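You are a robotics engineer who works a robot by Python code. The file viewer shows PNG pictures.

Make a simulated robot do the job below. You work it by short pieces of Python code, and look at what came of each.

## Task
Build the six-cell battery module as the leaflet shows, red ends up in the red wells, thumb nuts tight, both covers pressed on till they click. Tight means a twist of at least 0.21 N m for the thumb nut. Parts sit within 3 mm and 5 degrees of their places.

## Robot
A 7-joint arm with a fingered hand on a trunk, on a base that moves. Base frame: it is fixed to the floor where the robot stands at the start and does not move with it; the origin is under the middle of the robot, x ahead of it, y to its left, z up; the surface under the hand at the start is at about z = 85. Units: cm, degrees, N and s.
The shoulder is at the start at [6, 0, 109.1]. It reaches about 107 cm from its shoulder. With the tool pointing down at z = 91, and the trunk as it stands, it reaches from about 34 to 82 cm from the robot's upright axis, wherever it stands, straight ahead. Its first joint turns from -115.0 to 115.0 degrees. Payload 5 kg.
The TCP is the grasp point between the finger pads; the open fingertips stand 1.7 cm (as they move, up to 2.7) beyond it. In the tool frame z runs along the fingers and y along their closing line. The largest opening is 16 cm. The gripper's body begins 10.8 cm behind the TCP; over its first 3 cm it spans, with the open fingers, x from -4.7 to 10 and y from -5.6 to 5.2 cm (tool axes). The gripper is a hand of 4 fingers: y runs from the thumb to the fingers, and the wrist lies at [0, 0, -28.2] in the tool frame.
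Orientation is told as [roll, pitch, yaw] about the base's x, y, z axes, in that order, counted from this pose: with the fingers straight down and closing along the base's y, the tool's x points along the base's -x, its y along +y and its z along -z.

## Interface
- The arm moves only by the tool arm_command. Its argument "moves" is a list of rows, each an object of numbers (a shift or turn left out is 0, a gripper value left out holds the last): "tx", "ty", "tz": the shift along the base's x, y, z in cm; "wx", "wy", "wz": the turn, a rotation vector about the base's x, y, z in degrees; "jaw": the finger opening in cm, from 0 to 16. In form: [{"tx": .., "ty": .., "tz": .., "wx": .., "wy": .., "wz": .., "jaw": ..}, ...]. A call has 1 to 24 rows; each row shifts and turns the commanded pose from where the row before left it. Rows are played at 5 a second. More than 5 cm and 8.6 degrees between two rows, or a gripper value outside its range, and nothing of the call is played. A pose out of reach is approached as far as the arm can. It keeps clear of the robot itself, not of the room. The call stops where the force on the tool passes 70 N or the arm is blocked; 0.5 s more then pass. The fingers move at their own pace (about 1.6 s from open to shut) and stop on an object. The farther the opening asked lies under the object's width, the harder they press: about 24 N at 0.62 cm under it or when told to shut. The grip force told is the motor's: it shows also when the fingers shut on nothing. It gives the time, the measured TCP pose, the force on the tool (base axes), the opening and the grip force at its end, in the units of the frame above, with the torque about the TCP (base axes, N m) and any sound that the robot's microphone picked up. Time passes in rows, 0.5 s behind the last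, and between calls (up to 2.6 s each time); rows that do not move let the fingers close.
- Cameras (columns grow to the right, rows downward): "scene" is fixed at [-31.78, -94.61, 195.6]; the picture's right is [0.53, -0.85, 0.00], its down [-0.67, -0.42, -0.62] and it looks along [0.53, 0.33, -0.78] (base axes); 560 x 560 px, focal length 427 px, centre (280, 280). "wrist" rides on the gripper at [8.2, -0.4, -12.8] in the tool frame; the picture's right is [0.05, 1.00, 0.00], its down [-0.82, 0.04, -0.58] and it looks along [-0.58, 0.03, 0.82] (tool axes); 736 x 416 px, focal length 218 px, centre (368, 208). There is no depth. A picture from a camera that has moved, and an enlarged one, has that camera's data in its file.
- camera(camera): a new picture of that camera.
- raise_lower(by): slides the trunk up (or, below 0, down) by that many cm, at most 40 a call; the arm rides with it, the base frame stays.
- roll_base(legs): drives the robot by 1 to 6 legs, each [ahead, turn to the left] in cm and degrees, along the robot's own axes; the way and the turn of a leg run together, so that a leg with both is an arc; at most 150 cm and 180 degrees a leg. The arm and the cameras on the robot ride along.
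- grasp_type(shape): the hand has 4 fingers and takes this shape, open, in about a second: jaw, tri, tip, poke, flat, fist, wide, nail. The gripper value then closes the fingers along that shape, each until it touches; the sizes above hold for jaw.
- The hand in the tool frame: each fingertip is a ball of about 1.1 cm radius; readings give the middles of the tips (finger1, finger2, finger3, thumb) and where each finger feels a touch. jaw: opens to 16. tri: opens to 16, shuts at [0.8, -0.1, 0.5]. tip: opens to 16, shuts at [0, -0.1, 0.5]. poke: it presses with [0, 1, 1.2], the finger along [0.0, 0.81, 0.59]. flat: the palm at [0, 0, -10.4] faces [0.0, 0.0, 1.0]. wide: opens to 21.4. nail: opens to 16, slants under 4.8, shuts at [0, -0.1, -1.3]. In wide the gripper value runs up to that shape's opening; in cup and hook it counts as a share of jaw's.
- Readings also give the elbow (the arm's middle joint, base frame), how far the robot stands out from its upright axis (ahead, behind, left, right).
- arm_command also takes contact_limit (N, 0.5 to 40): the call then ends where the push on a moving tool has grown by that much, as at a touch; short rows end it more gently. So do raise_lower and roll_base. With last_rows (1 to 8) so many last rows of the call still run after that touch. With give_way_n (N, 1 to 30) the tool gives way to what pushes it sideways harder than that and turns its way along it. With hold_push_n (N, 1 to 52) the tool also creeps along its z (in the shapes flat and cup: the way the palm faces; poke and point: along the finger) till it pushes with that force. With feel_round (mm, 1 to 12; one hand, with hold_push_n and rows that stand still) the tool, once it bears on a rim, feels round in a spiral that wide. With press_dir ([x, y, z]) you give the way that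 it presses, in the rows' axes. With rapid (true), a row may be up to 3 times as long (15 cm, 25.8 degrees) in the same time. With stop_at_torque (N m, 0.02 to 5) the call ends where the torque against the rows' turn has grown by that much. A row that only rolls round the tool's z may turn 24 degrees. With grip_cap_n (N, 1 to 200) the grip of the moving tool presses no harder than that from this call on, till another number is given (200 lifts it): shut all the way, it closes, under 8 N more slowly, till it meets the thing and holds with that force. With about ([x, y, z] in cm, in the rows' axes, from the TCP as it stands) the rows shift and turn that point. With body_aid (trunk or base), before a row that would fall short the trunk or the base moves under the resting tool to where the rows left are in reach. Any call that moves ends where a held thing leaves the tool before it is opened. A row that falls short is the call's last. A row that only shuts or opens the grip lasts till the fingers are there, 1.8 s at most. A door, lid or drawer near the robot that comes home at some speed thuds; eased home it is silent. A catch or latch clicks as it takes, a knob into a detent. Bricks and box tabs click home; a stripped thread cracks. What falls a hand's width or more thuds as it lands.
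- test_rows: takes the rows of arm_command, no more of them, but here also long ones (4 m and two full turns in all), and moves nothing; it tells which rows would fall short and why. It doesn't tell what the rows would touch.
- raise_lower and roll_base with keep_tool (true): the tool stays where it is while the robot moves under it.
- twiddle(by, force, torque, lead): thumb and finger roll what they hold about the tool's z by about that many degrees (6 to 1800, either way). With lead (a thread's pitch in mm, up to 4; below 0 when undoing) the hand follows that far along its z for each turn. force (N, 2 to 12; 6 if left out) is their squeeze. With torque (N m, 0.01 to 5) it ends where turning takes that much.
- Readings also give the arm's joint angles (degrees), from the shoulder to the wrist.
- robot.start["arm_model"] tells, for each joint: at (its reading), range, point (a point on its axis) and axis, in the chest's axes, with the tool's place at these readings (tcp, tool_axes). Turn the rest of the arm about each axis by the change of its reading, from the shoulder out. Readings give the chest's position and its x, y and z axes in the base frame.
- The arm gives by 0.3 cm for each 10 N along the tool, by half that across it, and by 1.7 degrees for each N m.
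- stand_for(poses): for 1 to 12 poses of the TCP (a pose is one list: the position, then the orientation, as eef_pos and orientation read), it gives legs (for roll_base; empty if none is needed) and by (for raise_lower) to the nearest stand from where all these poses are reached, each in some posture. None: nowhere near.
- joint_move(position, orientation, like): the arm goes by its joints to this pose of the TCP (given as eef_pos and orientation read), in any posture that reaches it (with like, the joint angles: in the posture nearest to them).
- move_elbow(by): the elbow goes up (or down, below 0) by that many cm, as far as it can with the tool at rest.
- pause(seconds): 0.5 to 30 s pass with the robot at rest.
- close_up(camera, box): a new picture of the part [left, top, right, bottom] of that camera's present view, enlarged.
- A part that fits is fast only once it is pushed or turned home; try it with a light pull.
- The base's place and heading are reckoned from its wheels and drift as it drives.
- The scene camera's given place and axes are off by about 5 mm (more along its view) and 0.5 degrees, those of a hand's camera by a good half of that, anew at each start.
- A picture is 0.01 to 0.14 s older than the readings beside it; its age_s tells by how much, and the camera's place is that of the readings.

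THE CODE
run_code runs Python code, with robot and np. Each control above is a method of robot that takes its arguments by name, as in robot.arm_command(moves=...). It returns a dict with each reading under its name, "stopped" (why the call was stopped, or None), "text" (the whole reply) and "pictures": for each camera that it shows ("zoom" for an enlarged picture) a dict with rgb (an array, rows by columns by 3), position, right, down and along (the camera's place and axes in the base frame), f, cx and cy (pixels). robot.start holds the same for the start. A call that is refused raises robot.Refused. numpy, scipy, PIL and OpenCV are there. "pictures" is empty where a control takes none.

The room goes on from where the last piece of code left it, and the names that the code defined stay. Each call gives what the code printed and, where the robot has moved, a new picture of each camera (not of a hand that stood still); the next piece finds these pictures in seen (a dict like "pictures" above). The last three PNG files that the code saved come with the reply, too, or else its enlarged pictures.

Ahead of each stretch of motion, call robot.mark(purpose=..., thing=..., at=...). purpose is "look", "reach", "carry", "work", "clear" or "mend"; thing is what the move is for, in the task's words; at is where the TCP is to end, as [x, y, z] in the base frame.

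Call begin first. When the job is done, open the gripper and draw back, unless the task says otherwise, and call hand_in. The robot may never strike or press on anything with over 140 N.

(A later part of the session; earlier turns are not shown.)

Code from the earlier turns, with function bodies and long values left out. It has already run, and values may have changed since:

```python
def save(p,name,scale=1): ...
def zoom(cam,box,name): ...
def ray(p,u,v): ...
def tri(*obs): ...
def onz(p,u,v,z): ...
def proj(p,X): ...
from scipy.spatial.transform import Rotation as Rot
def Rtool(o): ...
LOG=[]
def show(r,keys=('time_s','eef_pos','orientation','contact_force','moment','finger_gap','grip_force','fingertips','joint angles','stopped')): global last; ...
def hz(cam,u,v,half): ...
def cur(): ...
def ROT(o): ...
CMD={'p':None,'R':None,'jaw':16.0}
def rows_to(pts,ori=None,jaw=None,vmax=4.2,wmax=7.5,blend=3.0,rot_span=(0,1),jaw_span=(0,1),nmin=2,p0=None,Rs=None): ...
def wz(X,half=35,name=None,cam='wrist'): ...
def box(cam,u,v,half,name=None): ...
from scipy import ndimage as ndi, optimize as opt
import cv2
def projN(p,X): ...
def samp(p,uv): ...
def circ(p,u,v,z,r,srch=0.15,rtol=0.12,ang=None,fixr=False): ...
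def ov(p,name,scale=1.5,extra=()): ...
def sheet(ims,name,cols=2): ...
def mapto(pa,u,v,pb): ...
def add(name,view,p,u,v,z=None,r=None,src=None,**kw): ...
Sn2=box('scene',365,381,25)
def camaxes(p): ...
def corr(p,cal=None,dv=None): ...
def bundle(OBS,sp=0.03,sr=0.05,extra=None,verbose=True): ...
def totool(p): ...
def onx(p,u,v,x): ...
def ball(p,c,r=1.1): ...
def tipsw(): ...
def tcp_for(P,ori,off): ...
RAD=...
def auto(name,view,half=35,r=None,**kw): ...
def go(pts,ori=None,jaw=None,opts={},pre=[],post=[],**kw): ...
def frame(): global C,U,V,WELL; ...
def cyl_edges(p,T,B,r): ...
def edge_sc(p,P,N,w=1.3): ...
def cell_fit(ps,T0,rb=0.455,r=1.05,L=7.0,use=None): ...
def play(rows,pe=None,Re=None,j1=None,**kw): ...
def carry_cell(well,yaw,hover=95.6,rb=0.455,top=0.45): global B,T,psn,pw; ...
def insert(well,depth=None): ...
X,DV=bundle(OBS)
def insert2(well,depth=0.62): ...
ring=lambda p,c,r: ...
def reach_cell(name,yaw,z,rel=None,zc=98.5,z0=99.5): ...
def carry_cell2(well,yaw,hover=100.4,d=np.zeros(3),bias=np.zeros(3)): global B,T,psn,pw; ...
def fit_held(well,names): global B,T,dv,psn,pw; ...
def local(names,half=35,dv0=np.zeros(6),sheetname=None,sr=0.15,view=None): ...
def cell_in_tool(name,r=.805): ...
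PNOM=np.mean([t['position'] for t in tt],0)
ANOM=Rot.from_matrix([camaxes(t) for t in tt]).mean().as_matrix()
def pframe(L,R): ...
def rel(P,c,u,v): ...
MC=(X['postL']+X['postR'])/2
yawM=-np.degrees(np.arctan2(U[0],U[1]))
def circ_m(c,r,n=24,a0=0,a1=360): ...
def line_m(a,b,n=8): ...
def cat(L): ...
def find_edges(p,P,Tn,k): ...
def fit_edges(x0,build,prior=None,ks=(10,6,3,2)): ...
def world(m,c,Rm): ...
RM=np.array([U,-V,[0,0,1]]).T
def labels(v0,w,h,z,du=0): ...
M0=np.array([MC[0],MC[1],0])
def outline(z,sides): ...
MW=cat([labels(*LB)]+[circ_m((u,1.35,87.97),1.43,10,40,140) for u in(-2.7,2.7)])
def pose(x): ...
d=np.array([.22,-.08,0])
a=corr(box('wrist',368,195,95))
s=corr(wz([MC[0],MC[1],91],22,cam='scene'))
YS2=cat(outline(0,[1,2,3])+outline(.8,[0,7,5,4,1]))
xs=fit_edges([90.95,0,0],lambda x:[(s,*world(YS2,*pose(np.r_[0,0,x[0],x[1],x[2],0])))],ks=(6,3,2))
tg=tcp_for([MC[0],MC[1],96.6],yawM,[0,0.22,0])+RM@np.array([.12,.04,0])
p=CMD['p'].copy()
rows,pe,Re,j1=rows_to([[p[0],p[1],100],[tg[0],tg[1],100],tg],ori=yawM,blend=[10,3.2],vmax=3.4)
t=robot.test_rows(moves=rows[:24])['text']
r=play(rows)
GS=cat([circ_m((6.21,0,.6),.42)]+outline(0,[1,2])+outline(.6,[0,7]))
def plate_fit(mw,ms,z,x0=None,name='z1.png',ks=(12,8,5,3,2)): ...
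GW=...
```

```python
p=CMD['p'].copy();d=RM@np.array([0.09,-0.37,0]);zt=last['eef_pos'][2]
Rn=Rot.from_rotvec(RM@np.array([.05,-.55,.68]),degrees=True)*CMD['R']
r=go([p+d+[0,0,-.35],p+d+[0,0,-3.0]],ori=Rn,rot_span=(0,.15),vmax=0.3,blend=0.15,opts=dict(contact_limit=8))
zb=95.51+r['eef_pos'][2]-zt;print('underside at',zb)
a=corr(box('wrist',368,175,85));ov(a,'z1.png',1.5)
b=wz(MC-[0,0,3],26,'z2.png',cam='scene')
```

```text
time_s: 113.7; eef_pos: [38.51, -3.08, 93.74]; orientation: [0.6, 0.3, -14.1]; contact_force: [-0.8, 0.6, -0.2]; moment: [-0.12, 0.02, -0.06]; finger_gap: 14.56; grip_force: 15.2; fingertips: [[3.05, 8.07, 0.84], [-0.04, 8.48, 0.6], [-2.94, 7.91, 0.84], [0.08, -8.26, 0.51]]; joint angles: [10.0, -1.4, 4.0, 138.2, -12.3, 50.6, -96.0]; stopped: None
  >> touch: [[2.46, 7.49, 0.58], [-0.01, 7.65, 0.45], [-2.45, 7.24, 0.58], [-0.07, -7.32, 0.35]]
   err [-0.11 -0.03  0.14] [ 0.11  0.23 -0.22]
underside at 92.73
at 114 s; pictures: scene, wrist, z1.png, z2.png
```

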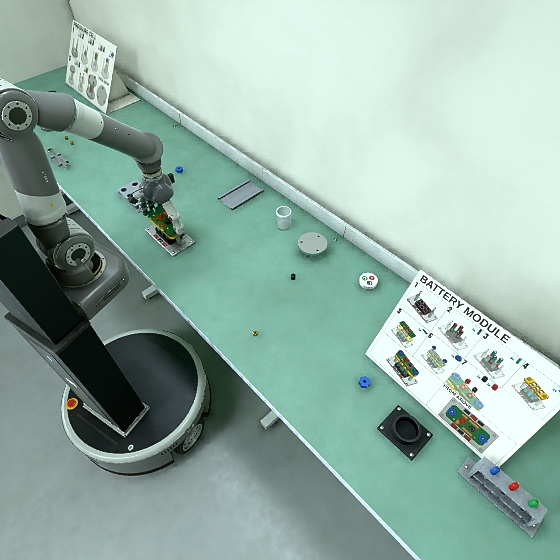

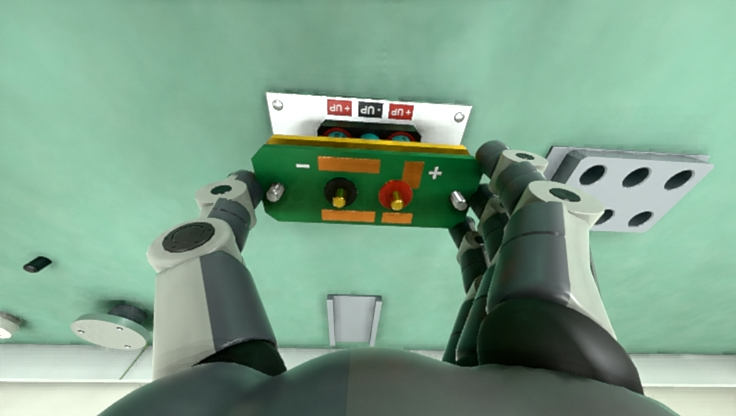

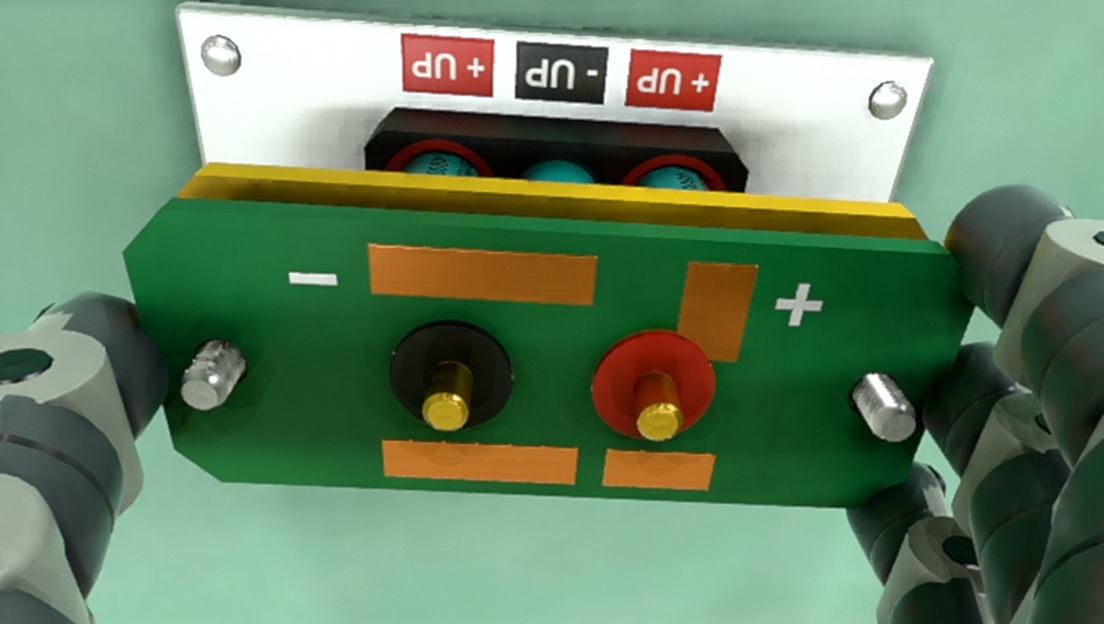

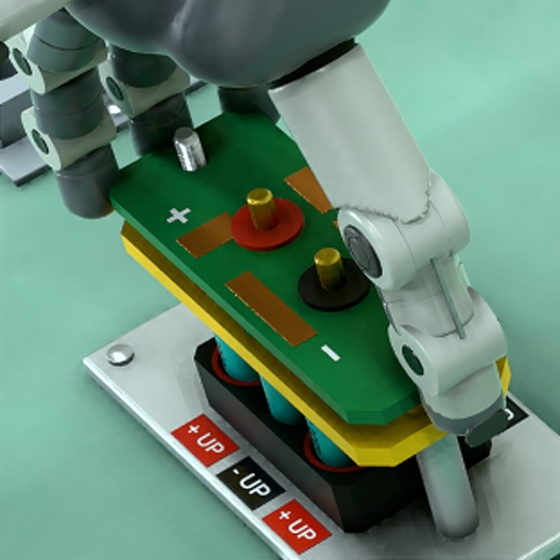

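```python
robot.mark(purpose='clear',thing='green board',at=[float(CMD['p'][0]),float(CMD['p'][1]),99])
r=robot.grasp_type(shape='tip');show(r);CMD['jaw']=16
p=CMD['p'].copy();n=X['nutL']
robot.mark(purpose='reach',thing='thumb nut',at=[float(n[0]),float(n[1]),87.1])
rows,pe,Re,j1=rows_to([[p[0],p[1],101],[n[0],n[1],97],[n[0],n[1],91.0]],ori=-70,jaw=5.2,blend=[3.5,5],vmax=3.6,rot_span=(.17,.9),jaw_span=(.17,.6))
t=robot.test_rows(moves=rows[:24]+[dict(tz=-4)])['text'];print(len(rows),t.split('\n')[0]);assert 'every row' in t
r=play(rows);print(np.array(r['eef_pos'])-pe)
dv=local(['nutL'],sr=.02)
N1=box('wrist',368,175,35);a=corr(N1,dv=dv);ov(a,'z1.png',1.5)
s=corr(wz([MC[0],MC[1],92],22,cam='scene'))
GS2=cat(outline(0,[1,2,3])+outline(.6,[0,7,5,4,6]))
xs=fit_edges([92.85,0,0],lambda x:[(s,*world(GS2,*pose(np.r_[0,0,x[0],x[1],x[2],0])))],ks=(6,3,2));print('green underside z, tilt',xs)
ov(s,'z2.png',1.5,[projN(s,world(GS2,*pose(np.r_[0,0,xs[0],xs[1],xs[2],0]))[0])[i:i+30] for i in (0,30)])
```

```text
time_s: 114.5; eef_pos: [38.55, -3.06, 93.82]; orientation: [0.7, 0.2, -13.9]; contact_force: [-0.3, -0.1, -0.3]; moment: [0.02, 0.02, 0.0]; finger_gap: 15.99; grip_force: 0.1; fingertips: [[3.01, 12.08, -1.23], [0.02, 9.01, 0.62], [-2.95, 12.19, -1.3], [-0.05, -9.24, 0.44]]; joint angles: [10.1, -1.4, 4.0, 138.2, -12.2, 50.6, -96.3]; stopped: None
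16 every row is in reach
time_s: 118.2; eef_pos: [68.71, 18.29, 91.15]; orientation: [-0.1, 0.0, -69.8]; contact_force: [-1.0, -0.7, 0.4]; moment: [0.0, 0.01, -0.02]; finger_gap: 5.15; grip_force: 0.1; fingertips: [[3.0, 12.36, -1.41], [0.0, 3.55, 0.59], [-2.97, 12.46, -1.42], [-0.06, -3.79, 0.39]]; joint angles: [-12.8, 42.7, 5.5, 76.4, -24.2, 72.2, -21.3]; stopped: None
[-0.1  -0.2   0.15]
hand shift [ 0.15  0.22 -0.05  0.   -0.    0.  ] {'nutL': 0.1}
edges 39 median |r| 0.85 inliers 0.87
green underside z, tilt [92.92  1.16 -0.49]
at 119 s; pictures: scene, wrist, z1.png, z2.png
```

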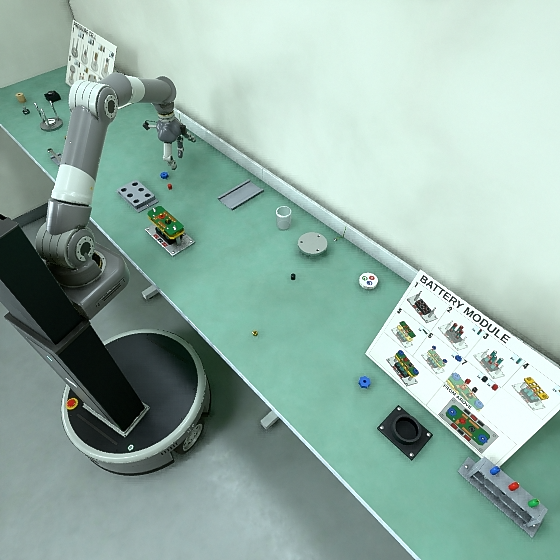

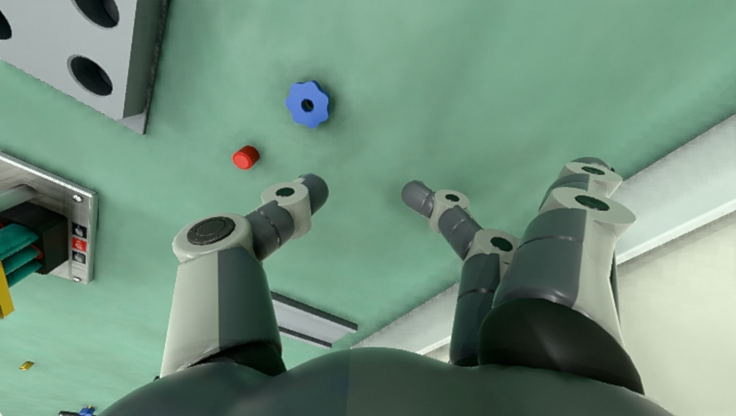

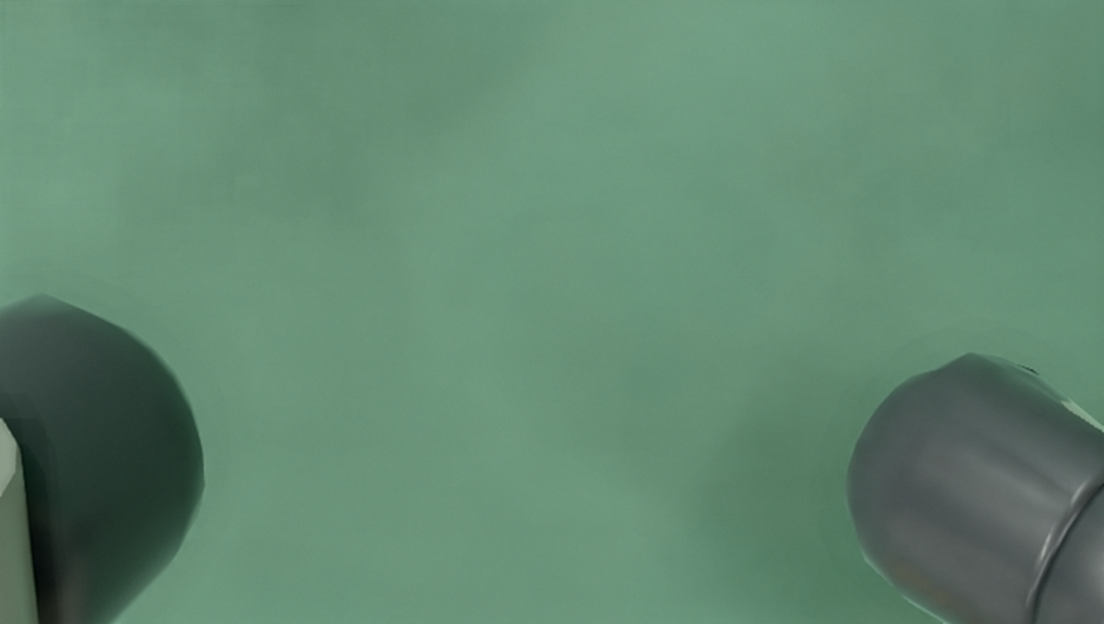

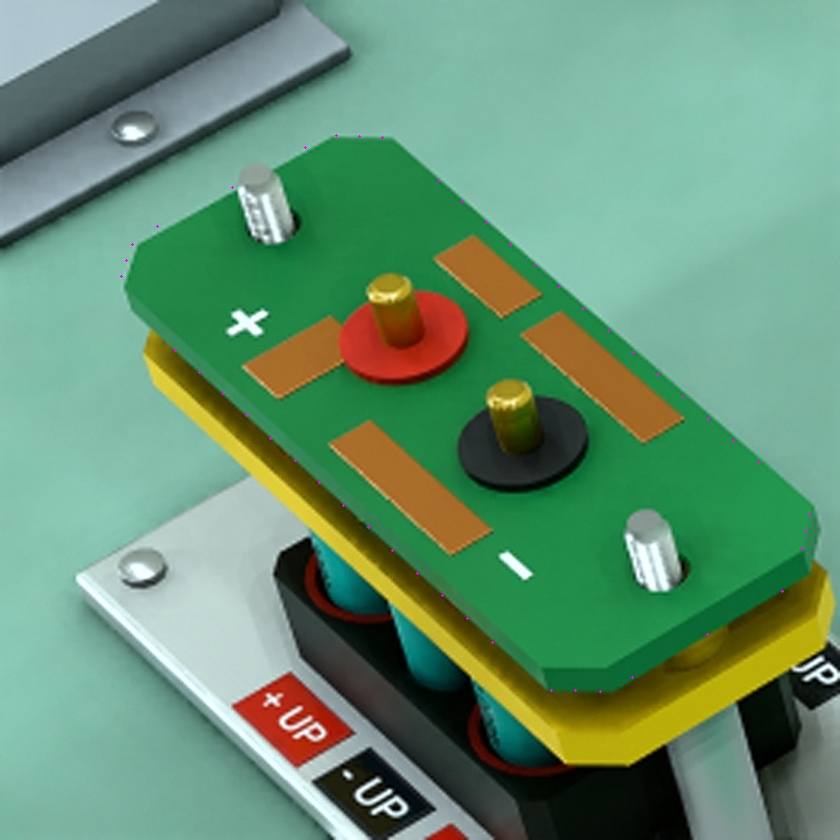

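```python
print(LOG[-1]['text'])
N1=box('wrist',300,112,40);a=corr(N1);Sn=box('scene',170,178,22);s=corr(Sn)
u0=mapto(seen['wrist'],307.5,105,a);P0=onz(a,*u0,86.73);print(P0)
ua,ra,sa=circ(a,*u0,86.73,.43,srch=.25);us,rs,ss=circ(s,*proj(s,P0),86.73,.43,srch=.4)
print(ra,sa,rs,ss,onz(a,*ua,86.73),onz(s,*us,86.73),tri((a,*ua),(s,*us)),'moved by',onz(s,*us,86.73)-X['nutL'])
ov(a,'z1.png',1.5);ov(s,'z2.png',1.5,[ring(s,X['nutL'],1.8),ring(s,X['redc'],.74)])
s2_=corr(box('scene',365,381,25));s3_=corr(box('scene',293,277,25));sheet([ov(s2_,None,.6),ov(corr(Sn2),None,.6),ov(s3_,None,.6)],'z3.png',3)
```

```text
time_s: 118.2
eef_pos: [68.71, 18.29, 91.15]
orientation: [-0.1, 0.0, -69.8]
contact_force: [-1.0, -0.7, 0.4]
moment: [0.0, 0.01, -0.02]
finger_gap: 5.15
grip_force: 0.1
shape: tip
fingertips: [[3.0, 12.36, -1.41], [0.0, 3.55, 0.59], [-2.97, 12.46, -1.42], [-0.06, -3.79, 0.39]]
joint angles: [-12.8, 42.7, 5.5, 76.4, -24.2, 72.2, -21.3]
elbow: [34.52, 6.79, 134.75]
joints allow a turn about the tool's z of: [280.0, -170.0]
trunk travel left (down, up): [-70.0, 29.0]
robot x, y, heading: [-0.05, 0.0, 0.0]
stands out: [83.1, 30.2, 34.5, 34.5]
chest position: [0.01, 0.01, 109.08]
chest axes: [[1.0, 0.0, -0.0001], [0.0, 1.0, -0.0001], [0.0001, 0.0001, 1.0]]
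[62.76 21.06 86.73]
0.4615841239202064 9.593796730041504 0.4368321195344357 8.813127517700195 [62.75 21.01 86.73] [62.77 21.21 86.73] (array([62.73, 21.07, 86.83]), [0.05, 0.05]) moved by [-6.05  2.72 -0.  ]
at 119 s; pictures: z1.png, z2.png, z3.png
```

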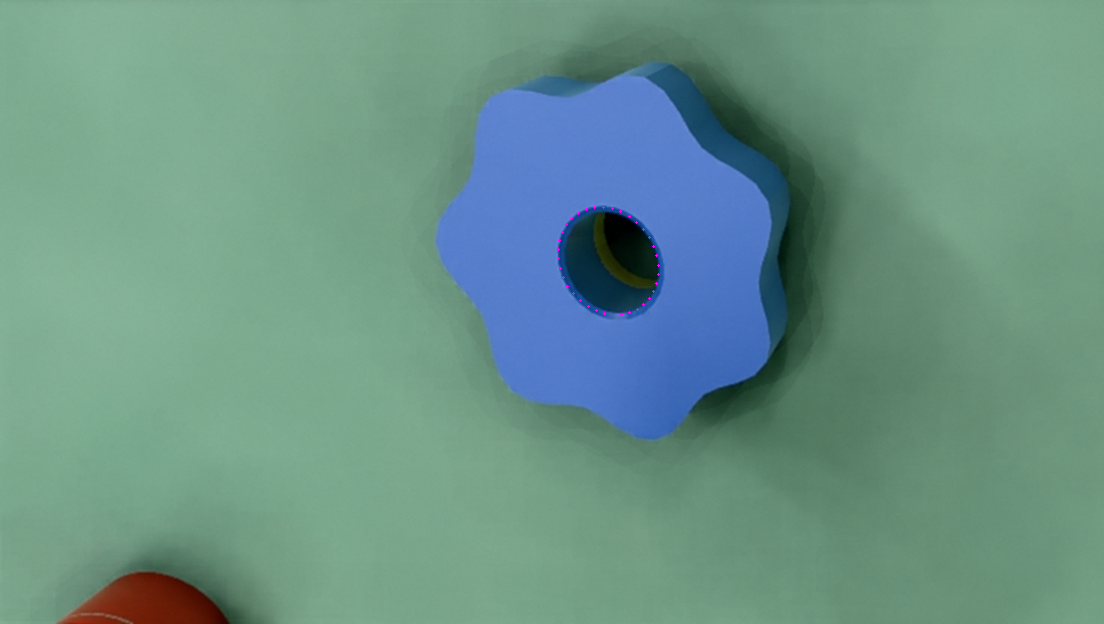

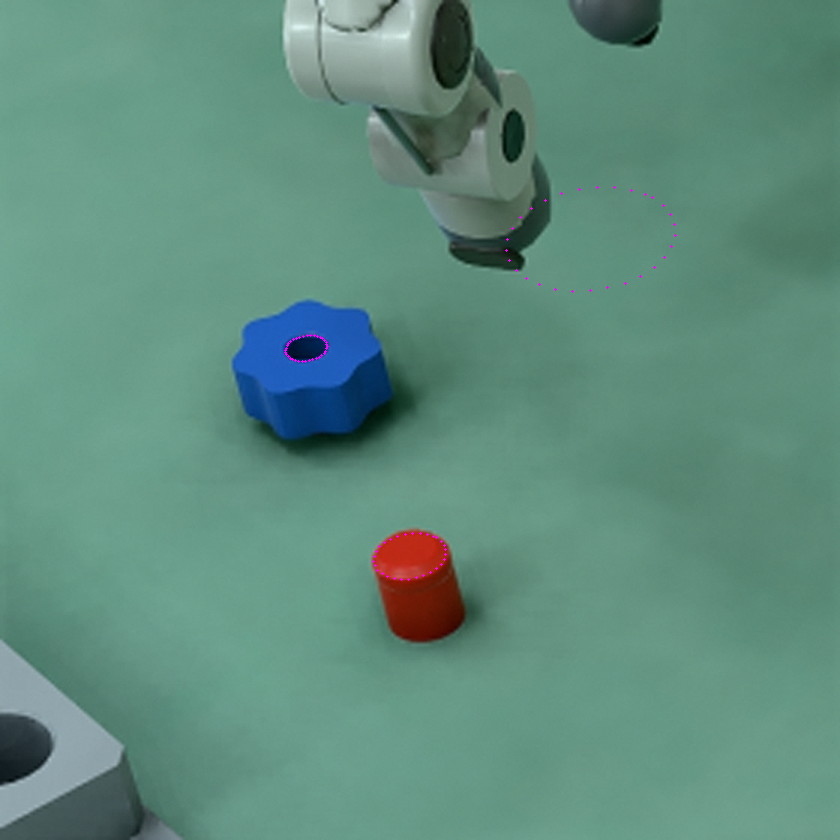

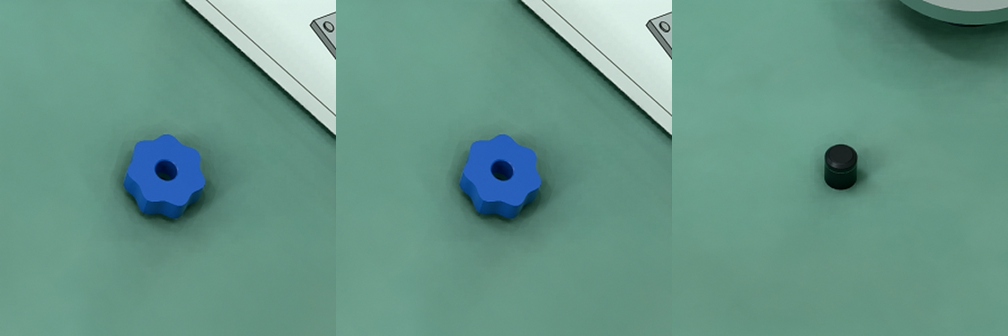

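```python
X['nutL']=onz(s,*us,86.73);RAD['nutL']=.46
def bluemask(p):
    I=p['rgb'].astype(float);return (I[...,2]>I[...,1]*1.12)&(I[...,2]>I[...,0]*1.4)
def radial(p,c,thr=None):
    t=np.radians(np.arange(0,360,3));e=np.stack([np.cos(t),np.sin(t),0*t],-1);rs=np.arange(1.1,2.1,.01)
    I=samp(p,projN(p,c+e[:,None]*rs[None,:,None]));g=np.linalg.norm(I[:,3:]-I[:,:-3],axis=2);return t,rs[1:-2][g.argmax(1)]+.005
cw=onz(a,*ua,86.73);t_,rr_=radial(a,cw)
def starfit(t_,rr_):
    best=None
    for ph in np.arange(0,51,10):
        o=opt.least_squares(lambda q:q[0]+q[1]*np.cos(7*(t_-np.radians(q[2])))+q[3]*np.cos(t_)+q[4]*np.sin(t_)-rr_,[1.5,.12,ph,0,0],loss='cauchy',f_scale=.03)
        if o.x[1]>0 and (best is None or o.cost<best.cost): best=o
    return best.x
q=starfit(t_,rr_);print(q,rr_.min(),rr_.max());print('lobes at',(q[2]+np.arange(7)*360/7)%360)
def star_m(c,ph,r0=q[0],a_=q[1],n=84,a0=0,a1=360):
    t=np.radians(np.linspace(a0,a1,n,endpoint=False));r=r0+a_*np.cos(7*(t-np.radians(ph)));dr=-7*a_*np.sin(7*(t-np.radians(ph)))
    e=np.stack([np.cos(t),np.sin(t),0*t],-1);f=np.stack([-np.sin(t),np.cos(t),0*t],-1);Tn=dr[:,None]*e+r[:,None]*f
    return np.array(c)+r[:,None]*e,Tn/np.linalg.norm(Tn,axis=1,keepdims=True)
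s['ov']=[];ov(s,'z2.png',1.8,[projN(s,star_m(X['nutL']-[0,0,h],q[2],n=40)[0]) for h in (0,1.2)])
a['ov']=[];ov(a,'z1.png',1.5,[projN(a,star_m(cw-[0,0,h],q[2],n=40)[0]) for h in (0,1.2)])
```

```text
[ 1.49  0.11 -9.04  0.03 -0.01] 1.3450000000000002 1.6550000000000005
lobes at [350.96  42.39  93.82 145.25 196.67 248.1  299.53]
at 119 s; pictures: z2.png, z1.png
```

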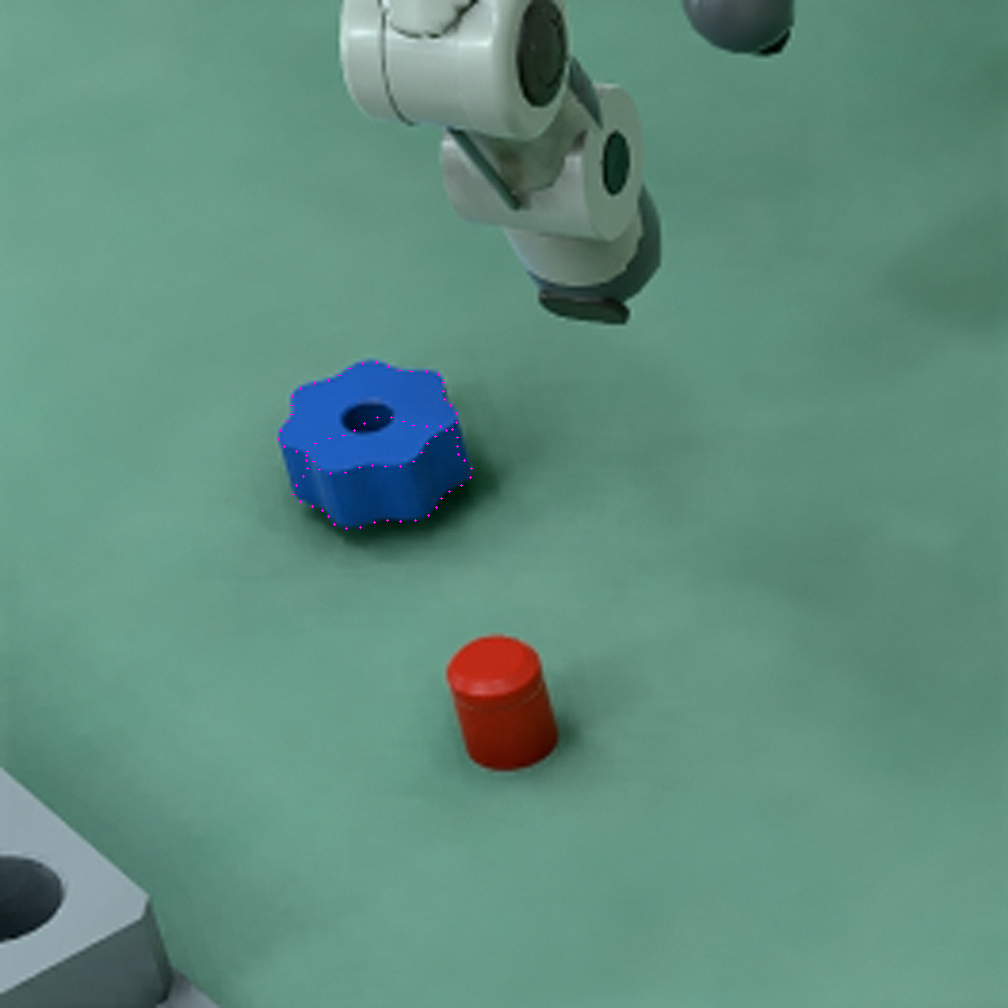

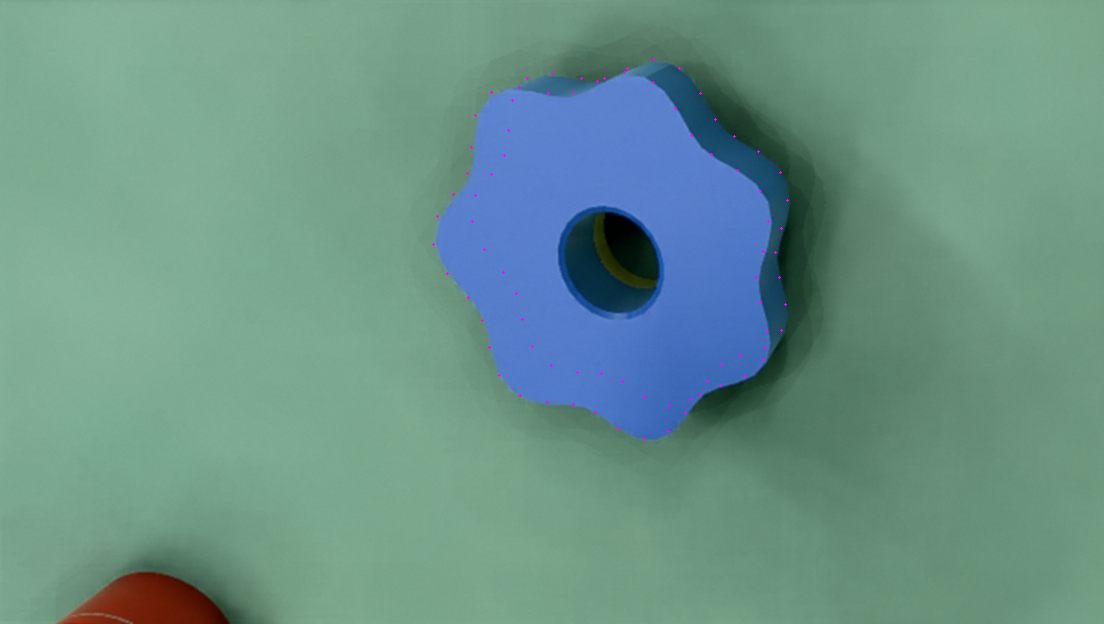

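```python
n=X['nutL'];tg=tcp_for([n[0],n[1]-.08,88.6],-99,[0,-0.1,0])
robot.mark(purpose='reach',thing='thumb nut',at=[float(tg[0]),float(tg[1]),87.1])
r=go([tg+[0,0,2.2],tg],ori=-99,jaw=4.5,blend=2,vmax=2.5,rot_span=(0,.8))
def nut_in_tool(c,half=35):
    z0=box('wrist',366,185,half);D1=corr(z0);m=bluemask(D1);uv,rr,s=circ(D1,*proj(D1,c),c[2],.45,srch=.35,rtol=.08);P=onz(D1,*uv,c[2])
    A=camaxes(z0);Rt=A@np.linalg.inv(ANOM);tcp=np.array(z0['position'])-Rt@PNOM
    q=Rt.T@(P-tcp);print('in tool frame',q,'seen minus map',P-c,round(rr,3),round(s,1));ov(D1,'z1.png',1.5);return q,Rt
q_,Rt=nut_in_tool(n)
```

```text
time_s: 120.5; eef_pos: [62.78, 21.09, 88.61]; orientation: [0.1, 0.0, -98.7]; contact_force: [0.3, -0.1, 0.3]; moment: [0.01, 0.01, -0.01]; finger_gap: 4.61; grip_force: 0.1; fingertips: [[3.03, 12.22, -1.18], [-0.03, 3.26, 0.71], [-2.94, 11.93, -1.04], [-0.1, -3.57, 0.33]]; joint angles: [-20.3, 37.5, 0.0, 89.5, -16.7, 61.9, 12.4]; stopped: None
   err [-0.09 -0.02  0.01] [-0.02 -0.1   0.3 ]
in tool frame [0.33 0.16 2.08] seen minus map [ 0.2 -0.   0. ] 0.451 3.3
at 121 s; pictures: scene, wrist, z1.png
```

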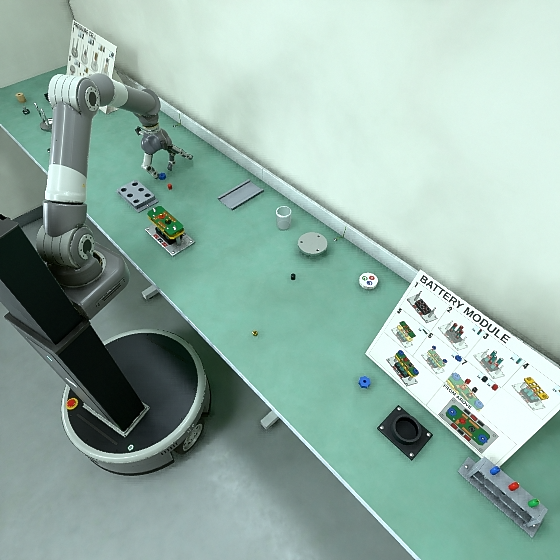

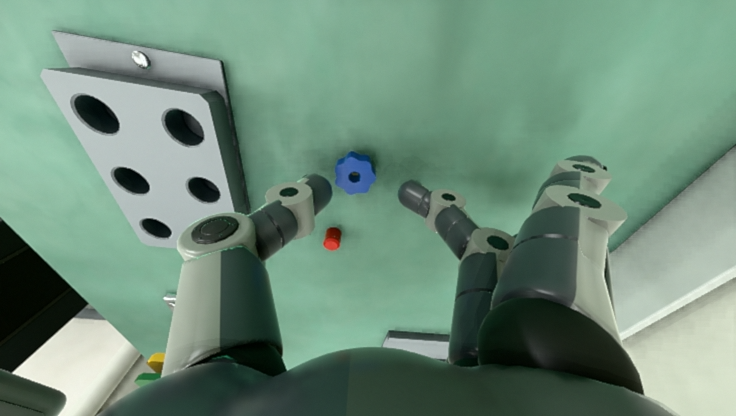

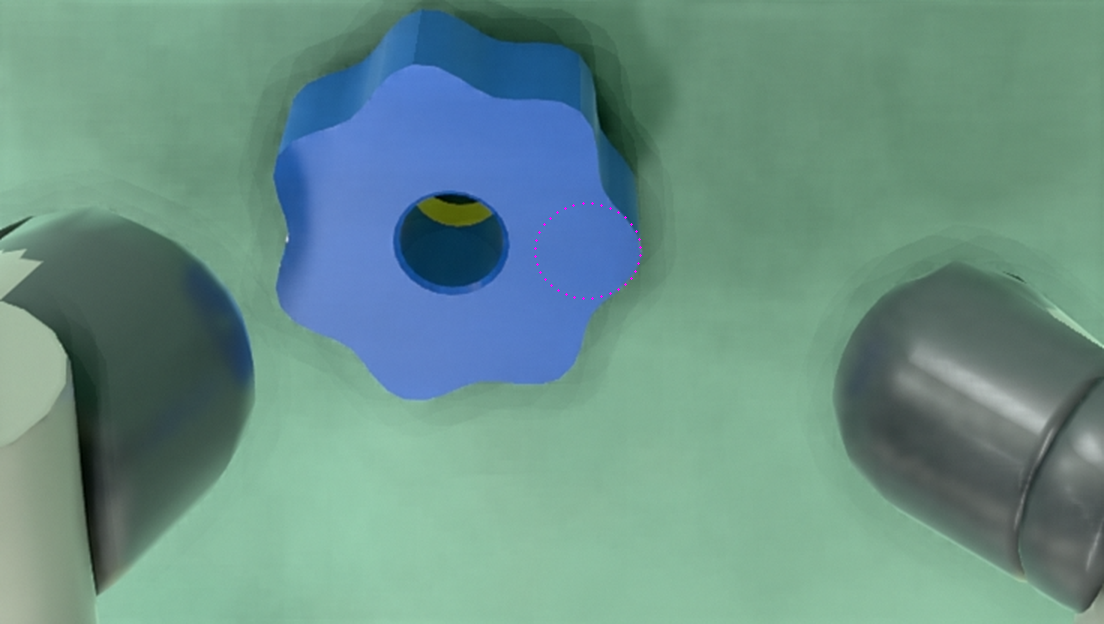

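```python
def find_nut(p,z):
    m=bluemask(p);lab,k=ndi.label(m);big=lab==(1+np.argmax(ndi.sum(m,lab,range(1,k+1))));big=ndi.binary_fill_holes(big)
    g=cv2.GaussianBlur(p['rgb'].astype(np.float32).sum(2),(0,0),2);inner=ndi.binary_erosion(big,iterations=8)
    top=inner&(g>np.percentile(g[inner],45)*.85);top=ndi.binary_fill_holes(ndi.binary_closing(top,iterations=2));hole=top&(g<np.percentile(g[inner],60)*.8)
    lab,k=ndi.label(hole);h=lab==(1+np.argmax(ndi.sum(hole,lab,range(1,k+1))));v,u=ndi.center_of_mass(ndi.binary_fill_holes(h))
    uv,rr,sc=circ(p,u,v,z,.45,srch=.2,rtol=.1);return onz(p,*uv,z),uv,rr,sc
for i in range(2):
    a=corr(box('wrist',356,178,35));s=corr(wz(X['nutL'],16,cam='scene'))
    Pa,ua,ra,sa=find_nut(a,86.73);Ps,us,rs,ss=find_nut(s,86.73);print(Pa,ra,sa,Ps,rs,ss,'moved',Ps-X['nutL'])
ov(a,'z1.png',1.2);ov(s,'z2.png',1.5,[ring(s,X['nutL'],1.6),ring(s,X['redc'],.74)])
print(LOG[-1]['text'])
```

```text
[61.82 21.39 86.73] 0.4891376401538484 8.513668060302734 [60.69 20.36 86.73] 0.4244246043333321 2.4847919940948486 moved [-2.08 -0.85  0.  ]
[61.82 21.39 86.73] 0.4890971927222641 8.330784797668457 [60.7  20.34 86.73] 0.4050161418160708 2.4654459953308105 moved [-2.07 -0.87  0.  ]
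time_s: 120.5
eef_pos: [62.78, 21.09, 88.61]
orientation: [0.1, 0.0, -98.7]
contact_force: [0.3, -0.1, 0.3]
moment: [0.01, 0.01, -0.01]
finger_gap: 4.61
grip_force: 0.1
shape: tip
fingertips: [[3.03, 12.22, -1.18], [-0.03, 3.26, 0.71], [-2.94, 11.93, -1.04], [-0.1, -3.57, 0.33]]
joint angles: [-20.3, 37.5, 0.0, 89.5, -16.7, 61.9, 12.4]
elbow: [30.99, 9.4, 137.4]
joints allow a turn about the tool's z of: [250.0, -210.0]
trunk travel left (down, up): [-70.0, 29.0]
robot x, y, heading: [-0.05, 0.0, 0.0]
stands out: [76.9, 30.2, 34.5, 34.5]
chest position: [0.02, 0.01, 109.08]
chest axes: [[1.0, 0.0, -0.0002], [0.0, 1.0, -0.0001], [0.0002, 0.0001, 1.0]]
at 121 s; pictures: z1.png, z2.png
```

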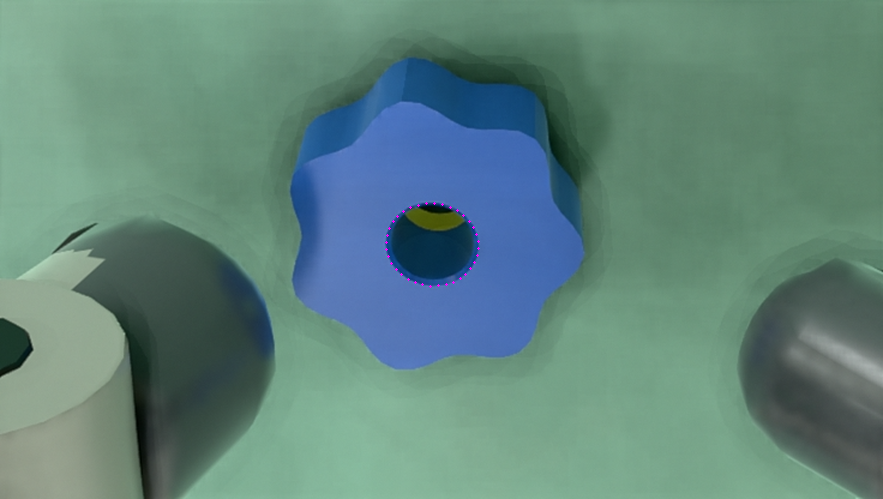

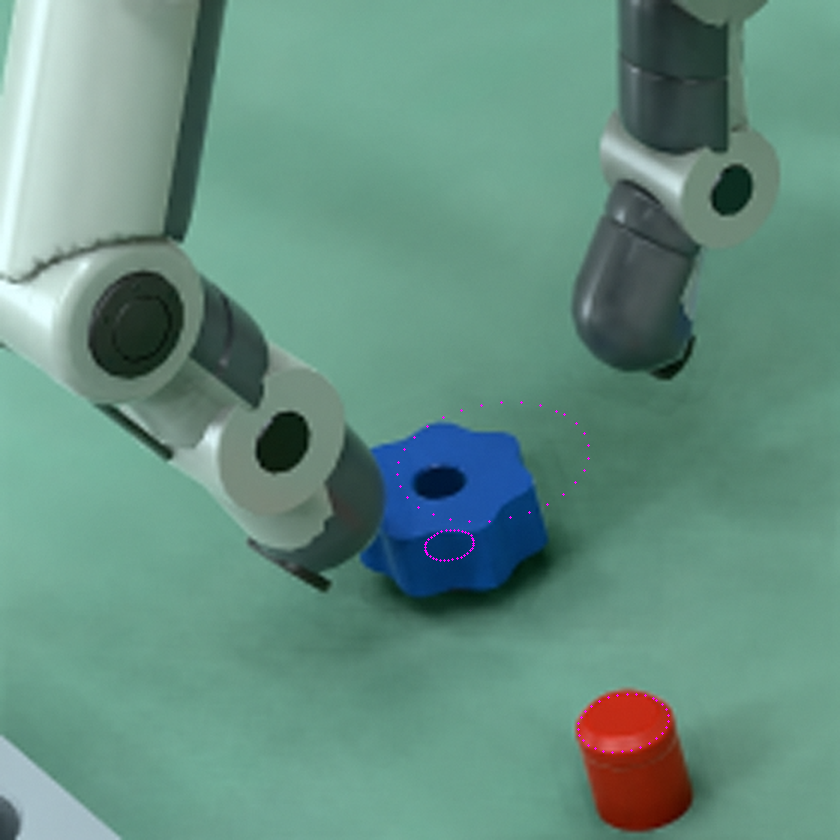

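```python
us,rs,ss=circ(s,439/1.5,482/1.5,86.73,.43,srch=.2);X['nutL']=onz(s,*us,86.73);print(X['nutL'])
def tool_of(z0):
    Rt=camaxes(z0)@np.linalg.inv(ANOM);return np.array(z0['position'])-Rt@PNOM,Rt
z0=box('wrist',356,178,35);tcp,Rt=tool_of(z0);q_=Rt.T@(Pa-tcp);print(q_,tcp)
d=Rt@np.array([q_[0]-0.05,q_[1]+0.2,0]);p=CMD['p'].copy();print(d)
r=go([p+d+[0,0,-.2],p+d+[0,0,-1.9]],vmax=0.45,blend=.3,opts=dict(contact_limit=3))
z0=box('wrist',366,190,35);a=corr(z0);Pa,ua,ra,sa=find_nut(a,86.73);tcp,Rt=tool_of(z0);q_=Rt.T@(Pa-tcp);print(Pa,ra,'in tool',q_,tcp)
s=corr(wz(X['nutL'],16,cam='scene'));ov(a,'z1.png',1.2);ov(s,'z2.png',1.5,[ring(s,X['nutL'],.43)])
```

```text
[61.86 21.61 86.73]
[ 0.34 -1.    2.08] [62.76 20.9  88.81]
[-0.75  0.4   0.  ]
time_s: 122.3; eef_pos: [62.06, 21.51, 86.92]; orientation: [0.1, 0.0, -98.7]; contact_force: [-0.1, -0.2, 0.5]; moment: [0.01, 0.01, 0.02]; finger_gap: 4.61; grip_force: 0.0; fingertips: [[3.03, 12.22, -1.18], [-0.03, 3.26, 0.71], [-2.97, 12.46, -1.54], [-0.1, -3.57, 0.33]]; joint angles: [-20.9, 38.3, 0.1, 91.2, -15.9, 59.0, 14.0]; stopped: None
   err [-0.06 -0.01  0.22] [-0.02 -0.1   0.3 ]
[61.71 21.35 86.73] 0.48533849973049376 in tool [-0.03 -0.19  0.21] [61.9  21.35 86.94]
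at 122 s; pictures: scene, wrist, z1.png, z2.png
```

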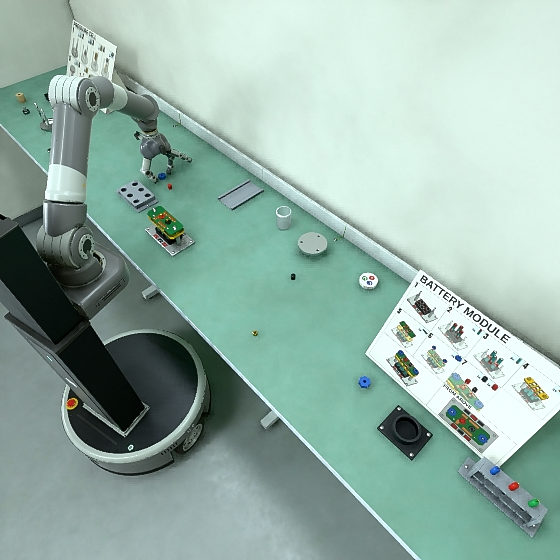

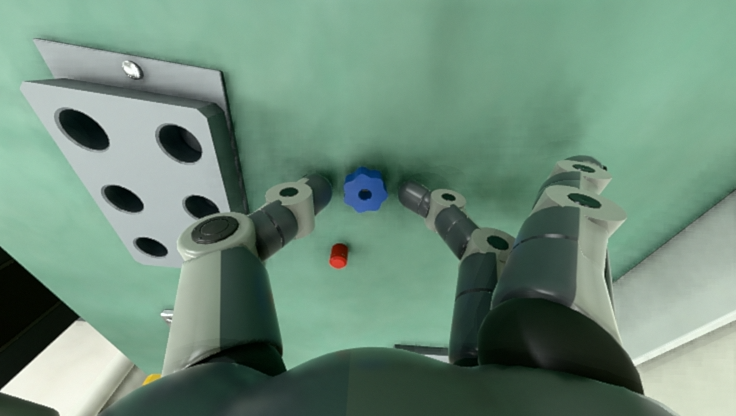

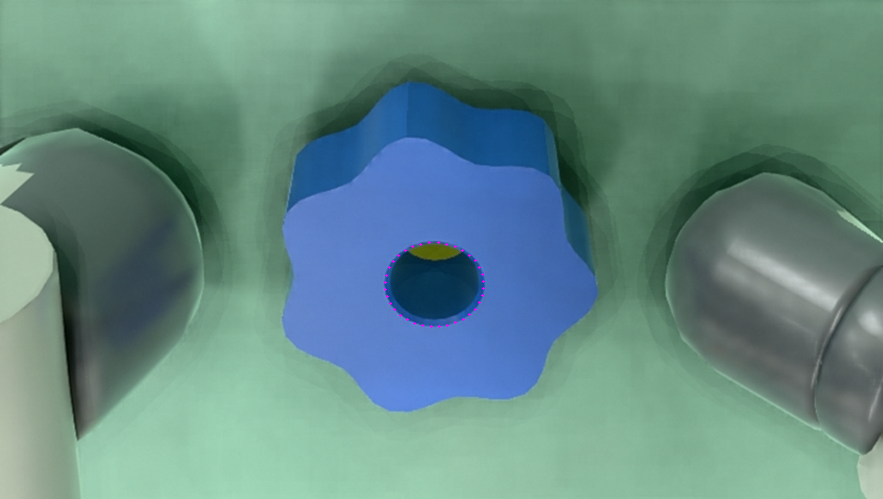

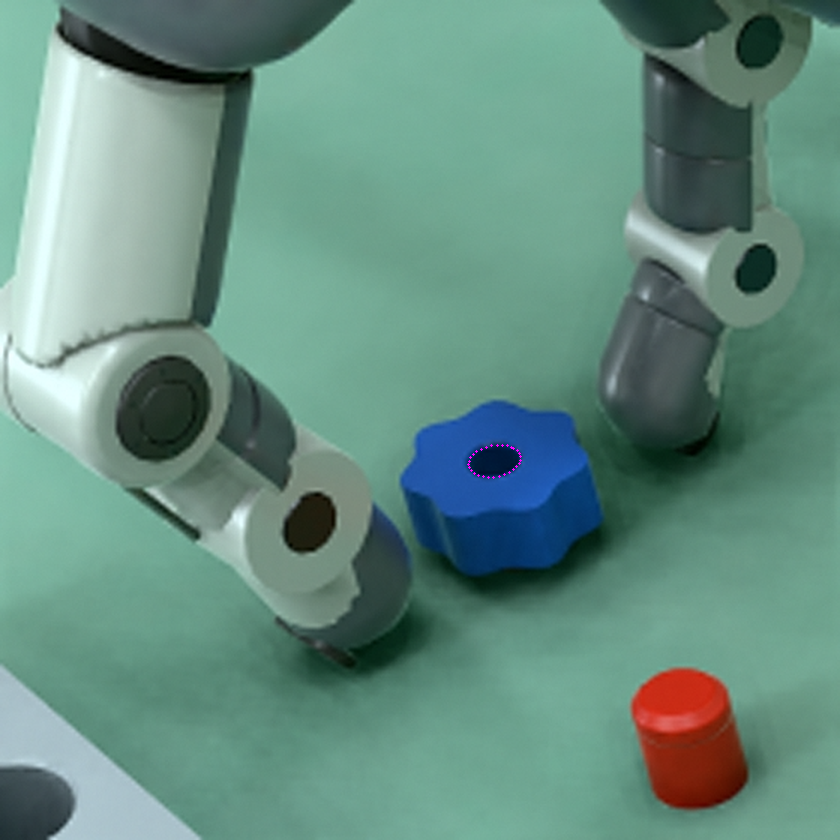

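```python
r=play([dict(tz=-0.1),dict(jaw=0)],grip_cap_n=8)
z0=box('wrist',366,190,35);a=corr(z0);Pa,ua,ra,sa=find_nut(a,86.73);tcp,Rt=tool_of(z0);q_=Rt.T@(Pa-tcp);print(Pa,ra,'in tool',q_,tcp)
s=corr(wz(X['nutL'],16,cam='scene'));ov(a,'z1.png',1.2);ov(s,'z2.png',1.2,[ring(s,X['nutL'],.43)])
```

```text
time_s: 123.4; eef_pos: [61.79, 21.56, 87.02]; orientation: [-0.1, 0.1, -98.7]; contact_force: [-2.7, -0.1, 3.7]; moment: [0.02, 0.16, -0.01]; finger_gap: 2.62; grip_force: 1.1; fingertips: [[2.96, 12.08, -1.12], [-0.03, 2.34, 0.7], [-2.97, 12.52, -1.52], [-0.04, -3.01, 0.46]]; joint angles: [-20.9, 38.2, 0.2, 91.3, -15.8, 59.2, 13.9]; stopped: None
  >> touch: [-, [0.05, 1.59, 1.11], -, [0.01, -3.09, 1.73]]
[61.44 21.66 86.73] 0.4846167186982987 in tool [ 0.05 -0.39  0.18] [61.83 21.56 86.91]
at 123 s; pictures: scene, wrist, z1.png, z2.png
```

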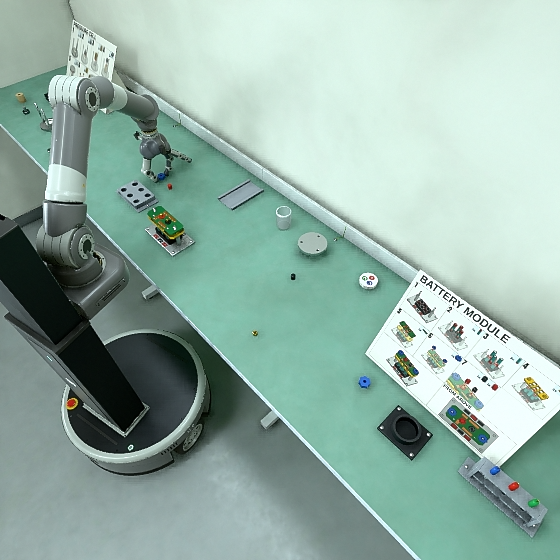

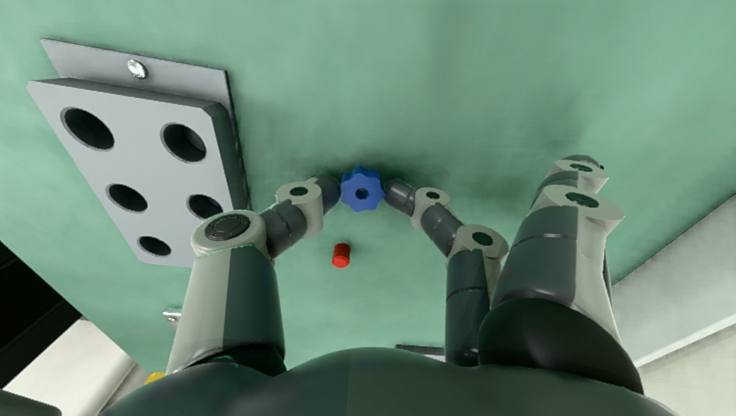

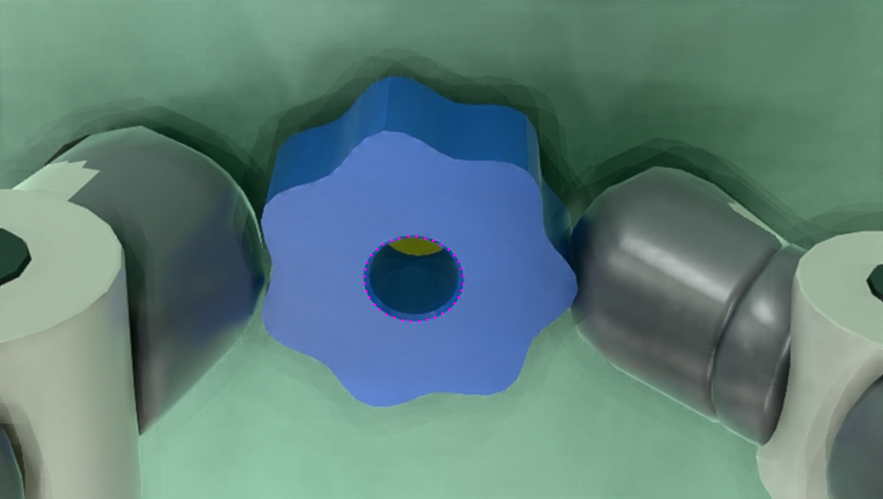

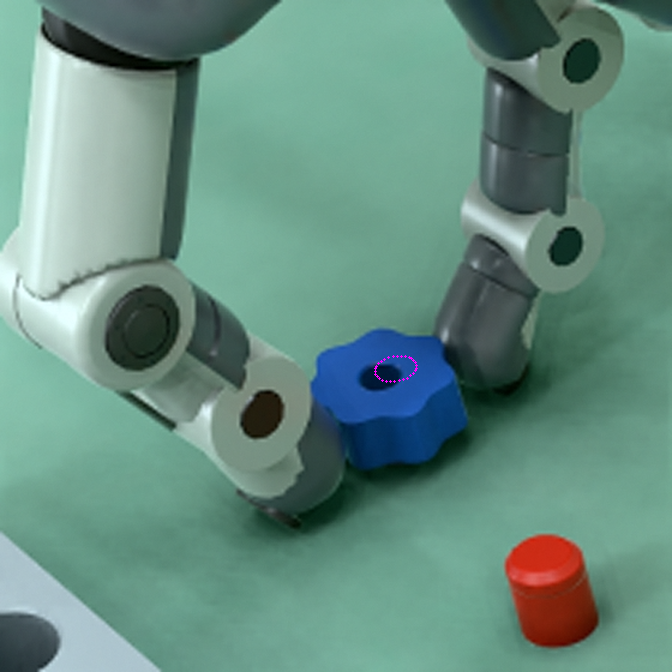

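```python
r=play([dict(tz=0.18),dict(),dict()],grip_cap_n=8);print(r.get('mean force'))
z0=box('wrist',366,190,35);a=corr(z0);Pa,ua,ra,sa=find_nut(a,86.73);tcp,Rt=tool_of(z0);q_=Rt.T@(Pa-tcp);print(Pa,ra,'in tool',q_,tcp)
ov(a,'z1.png',1.2)
```

```text
time_s: 124.5; eef_pos: [61.99, 21.56, 86.9]; orientation: [0.2, 0.0, -98.7]; contact_force: [0.2, 0.1, -1.3]; moment: [-0.02, 0.03, 0.01]; finger_gap: 2.79; grip_force: 3.8; fingertips: [[3.06, 10.89, -0.27], [-0.04, 2.16, 0.55], [-2.95, 10.75, -0.19], [-0.03, -2.89, 0.4]]; joint angles: [-20.9, 38.2, 0.1, 91.2, -15.9, 58.9, 14.0]; stopped: None
  >> touch: [-, [0.12, 1.41, 0.52], -, [0.19, -1.87, 0.37]]
[0.01, -0.08, -0.04]
[61.68 21.49 86.73] 0.4871319940927813 in tool [ 0.01 -0.34  0.16] [62.02 21.42 86.89]
at 124 s; pictures: scene, wrist, z1.png
```

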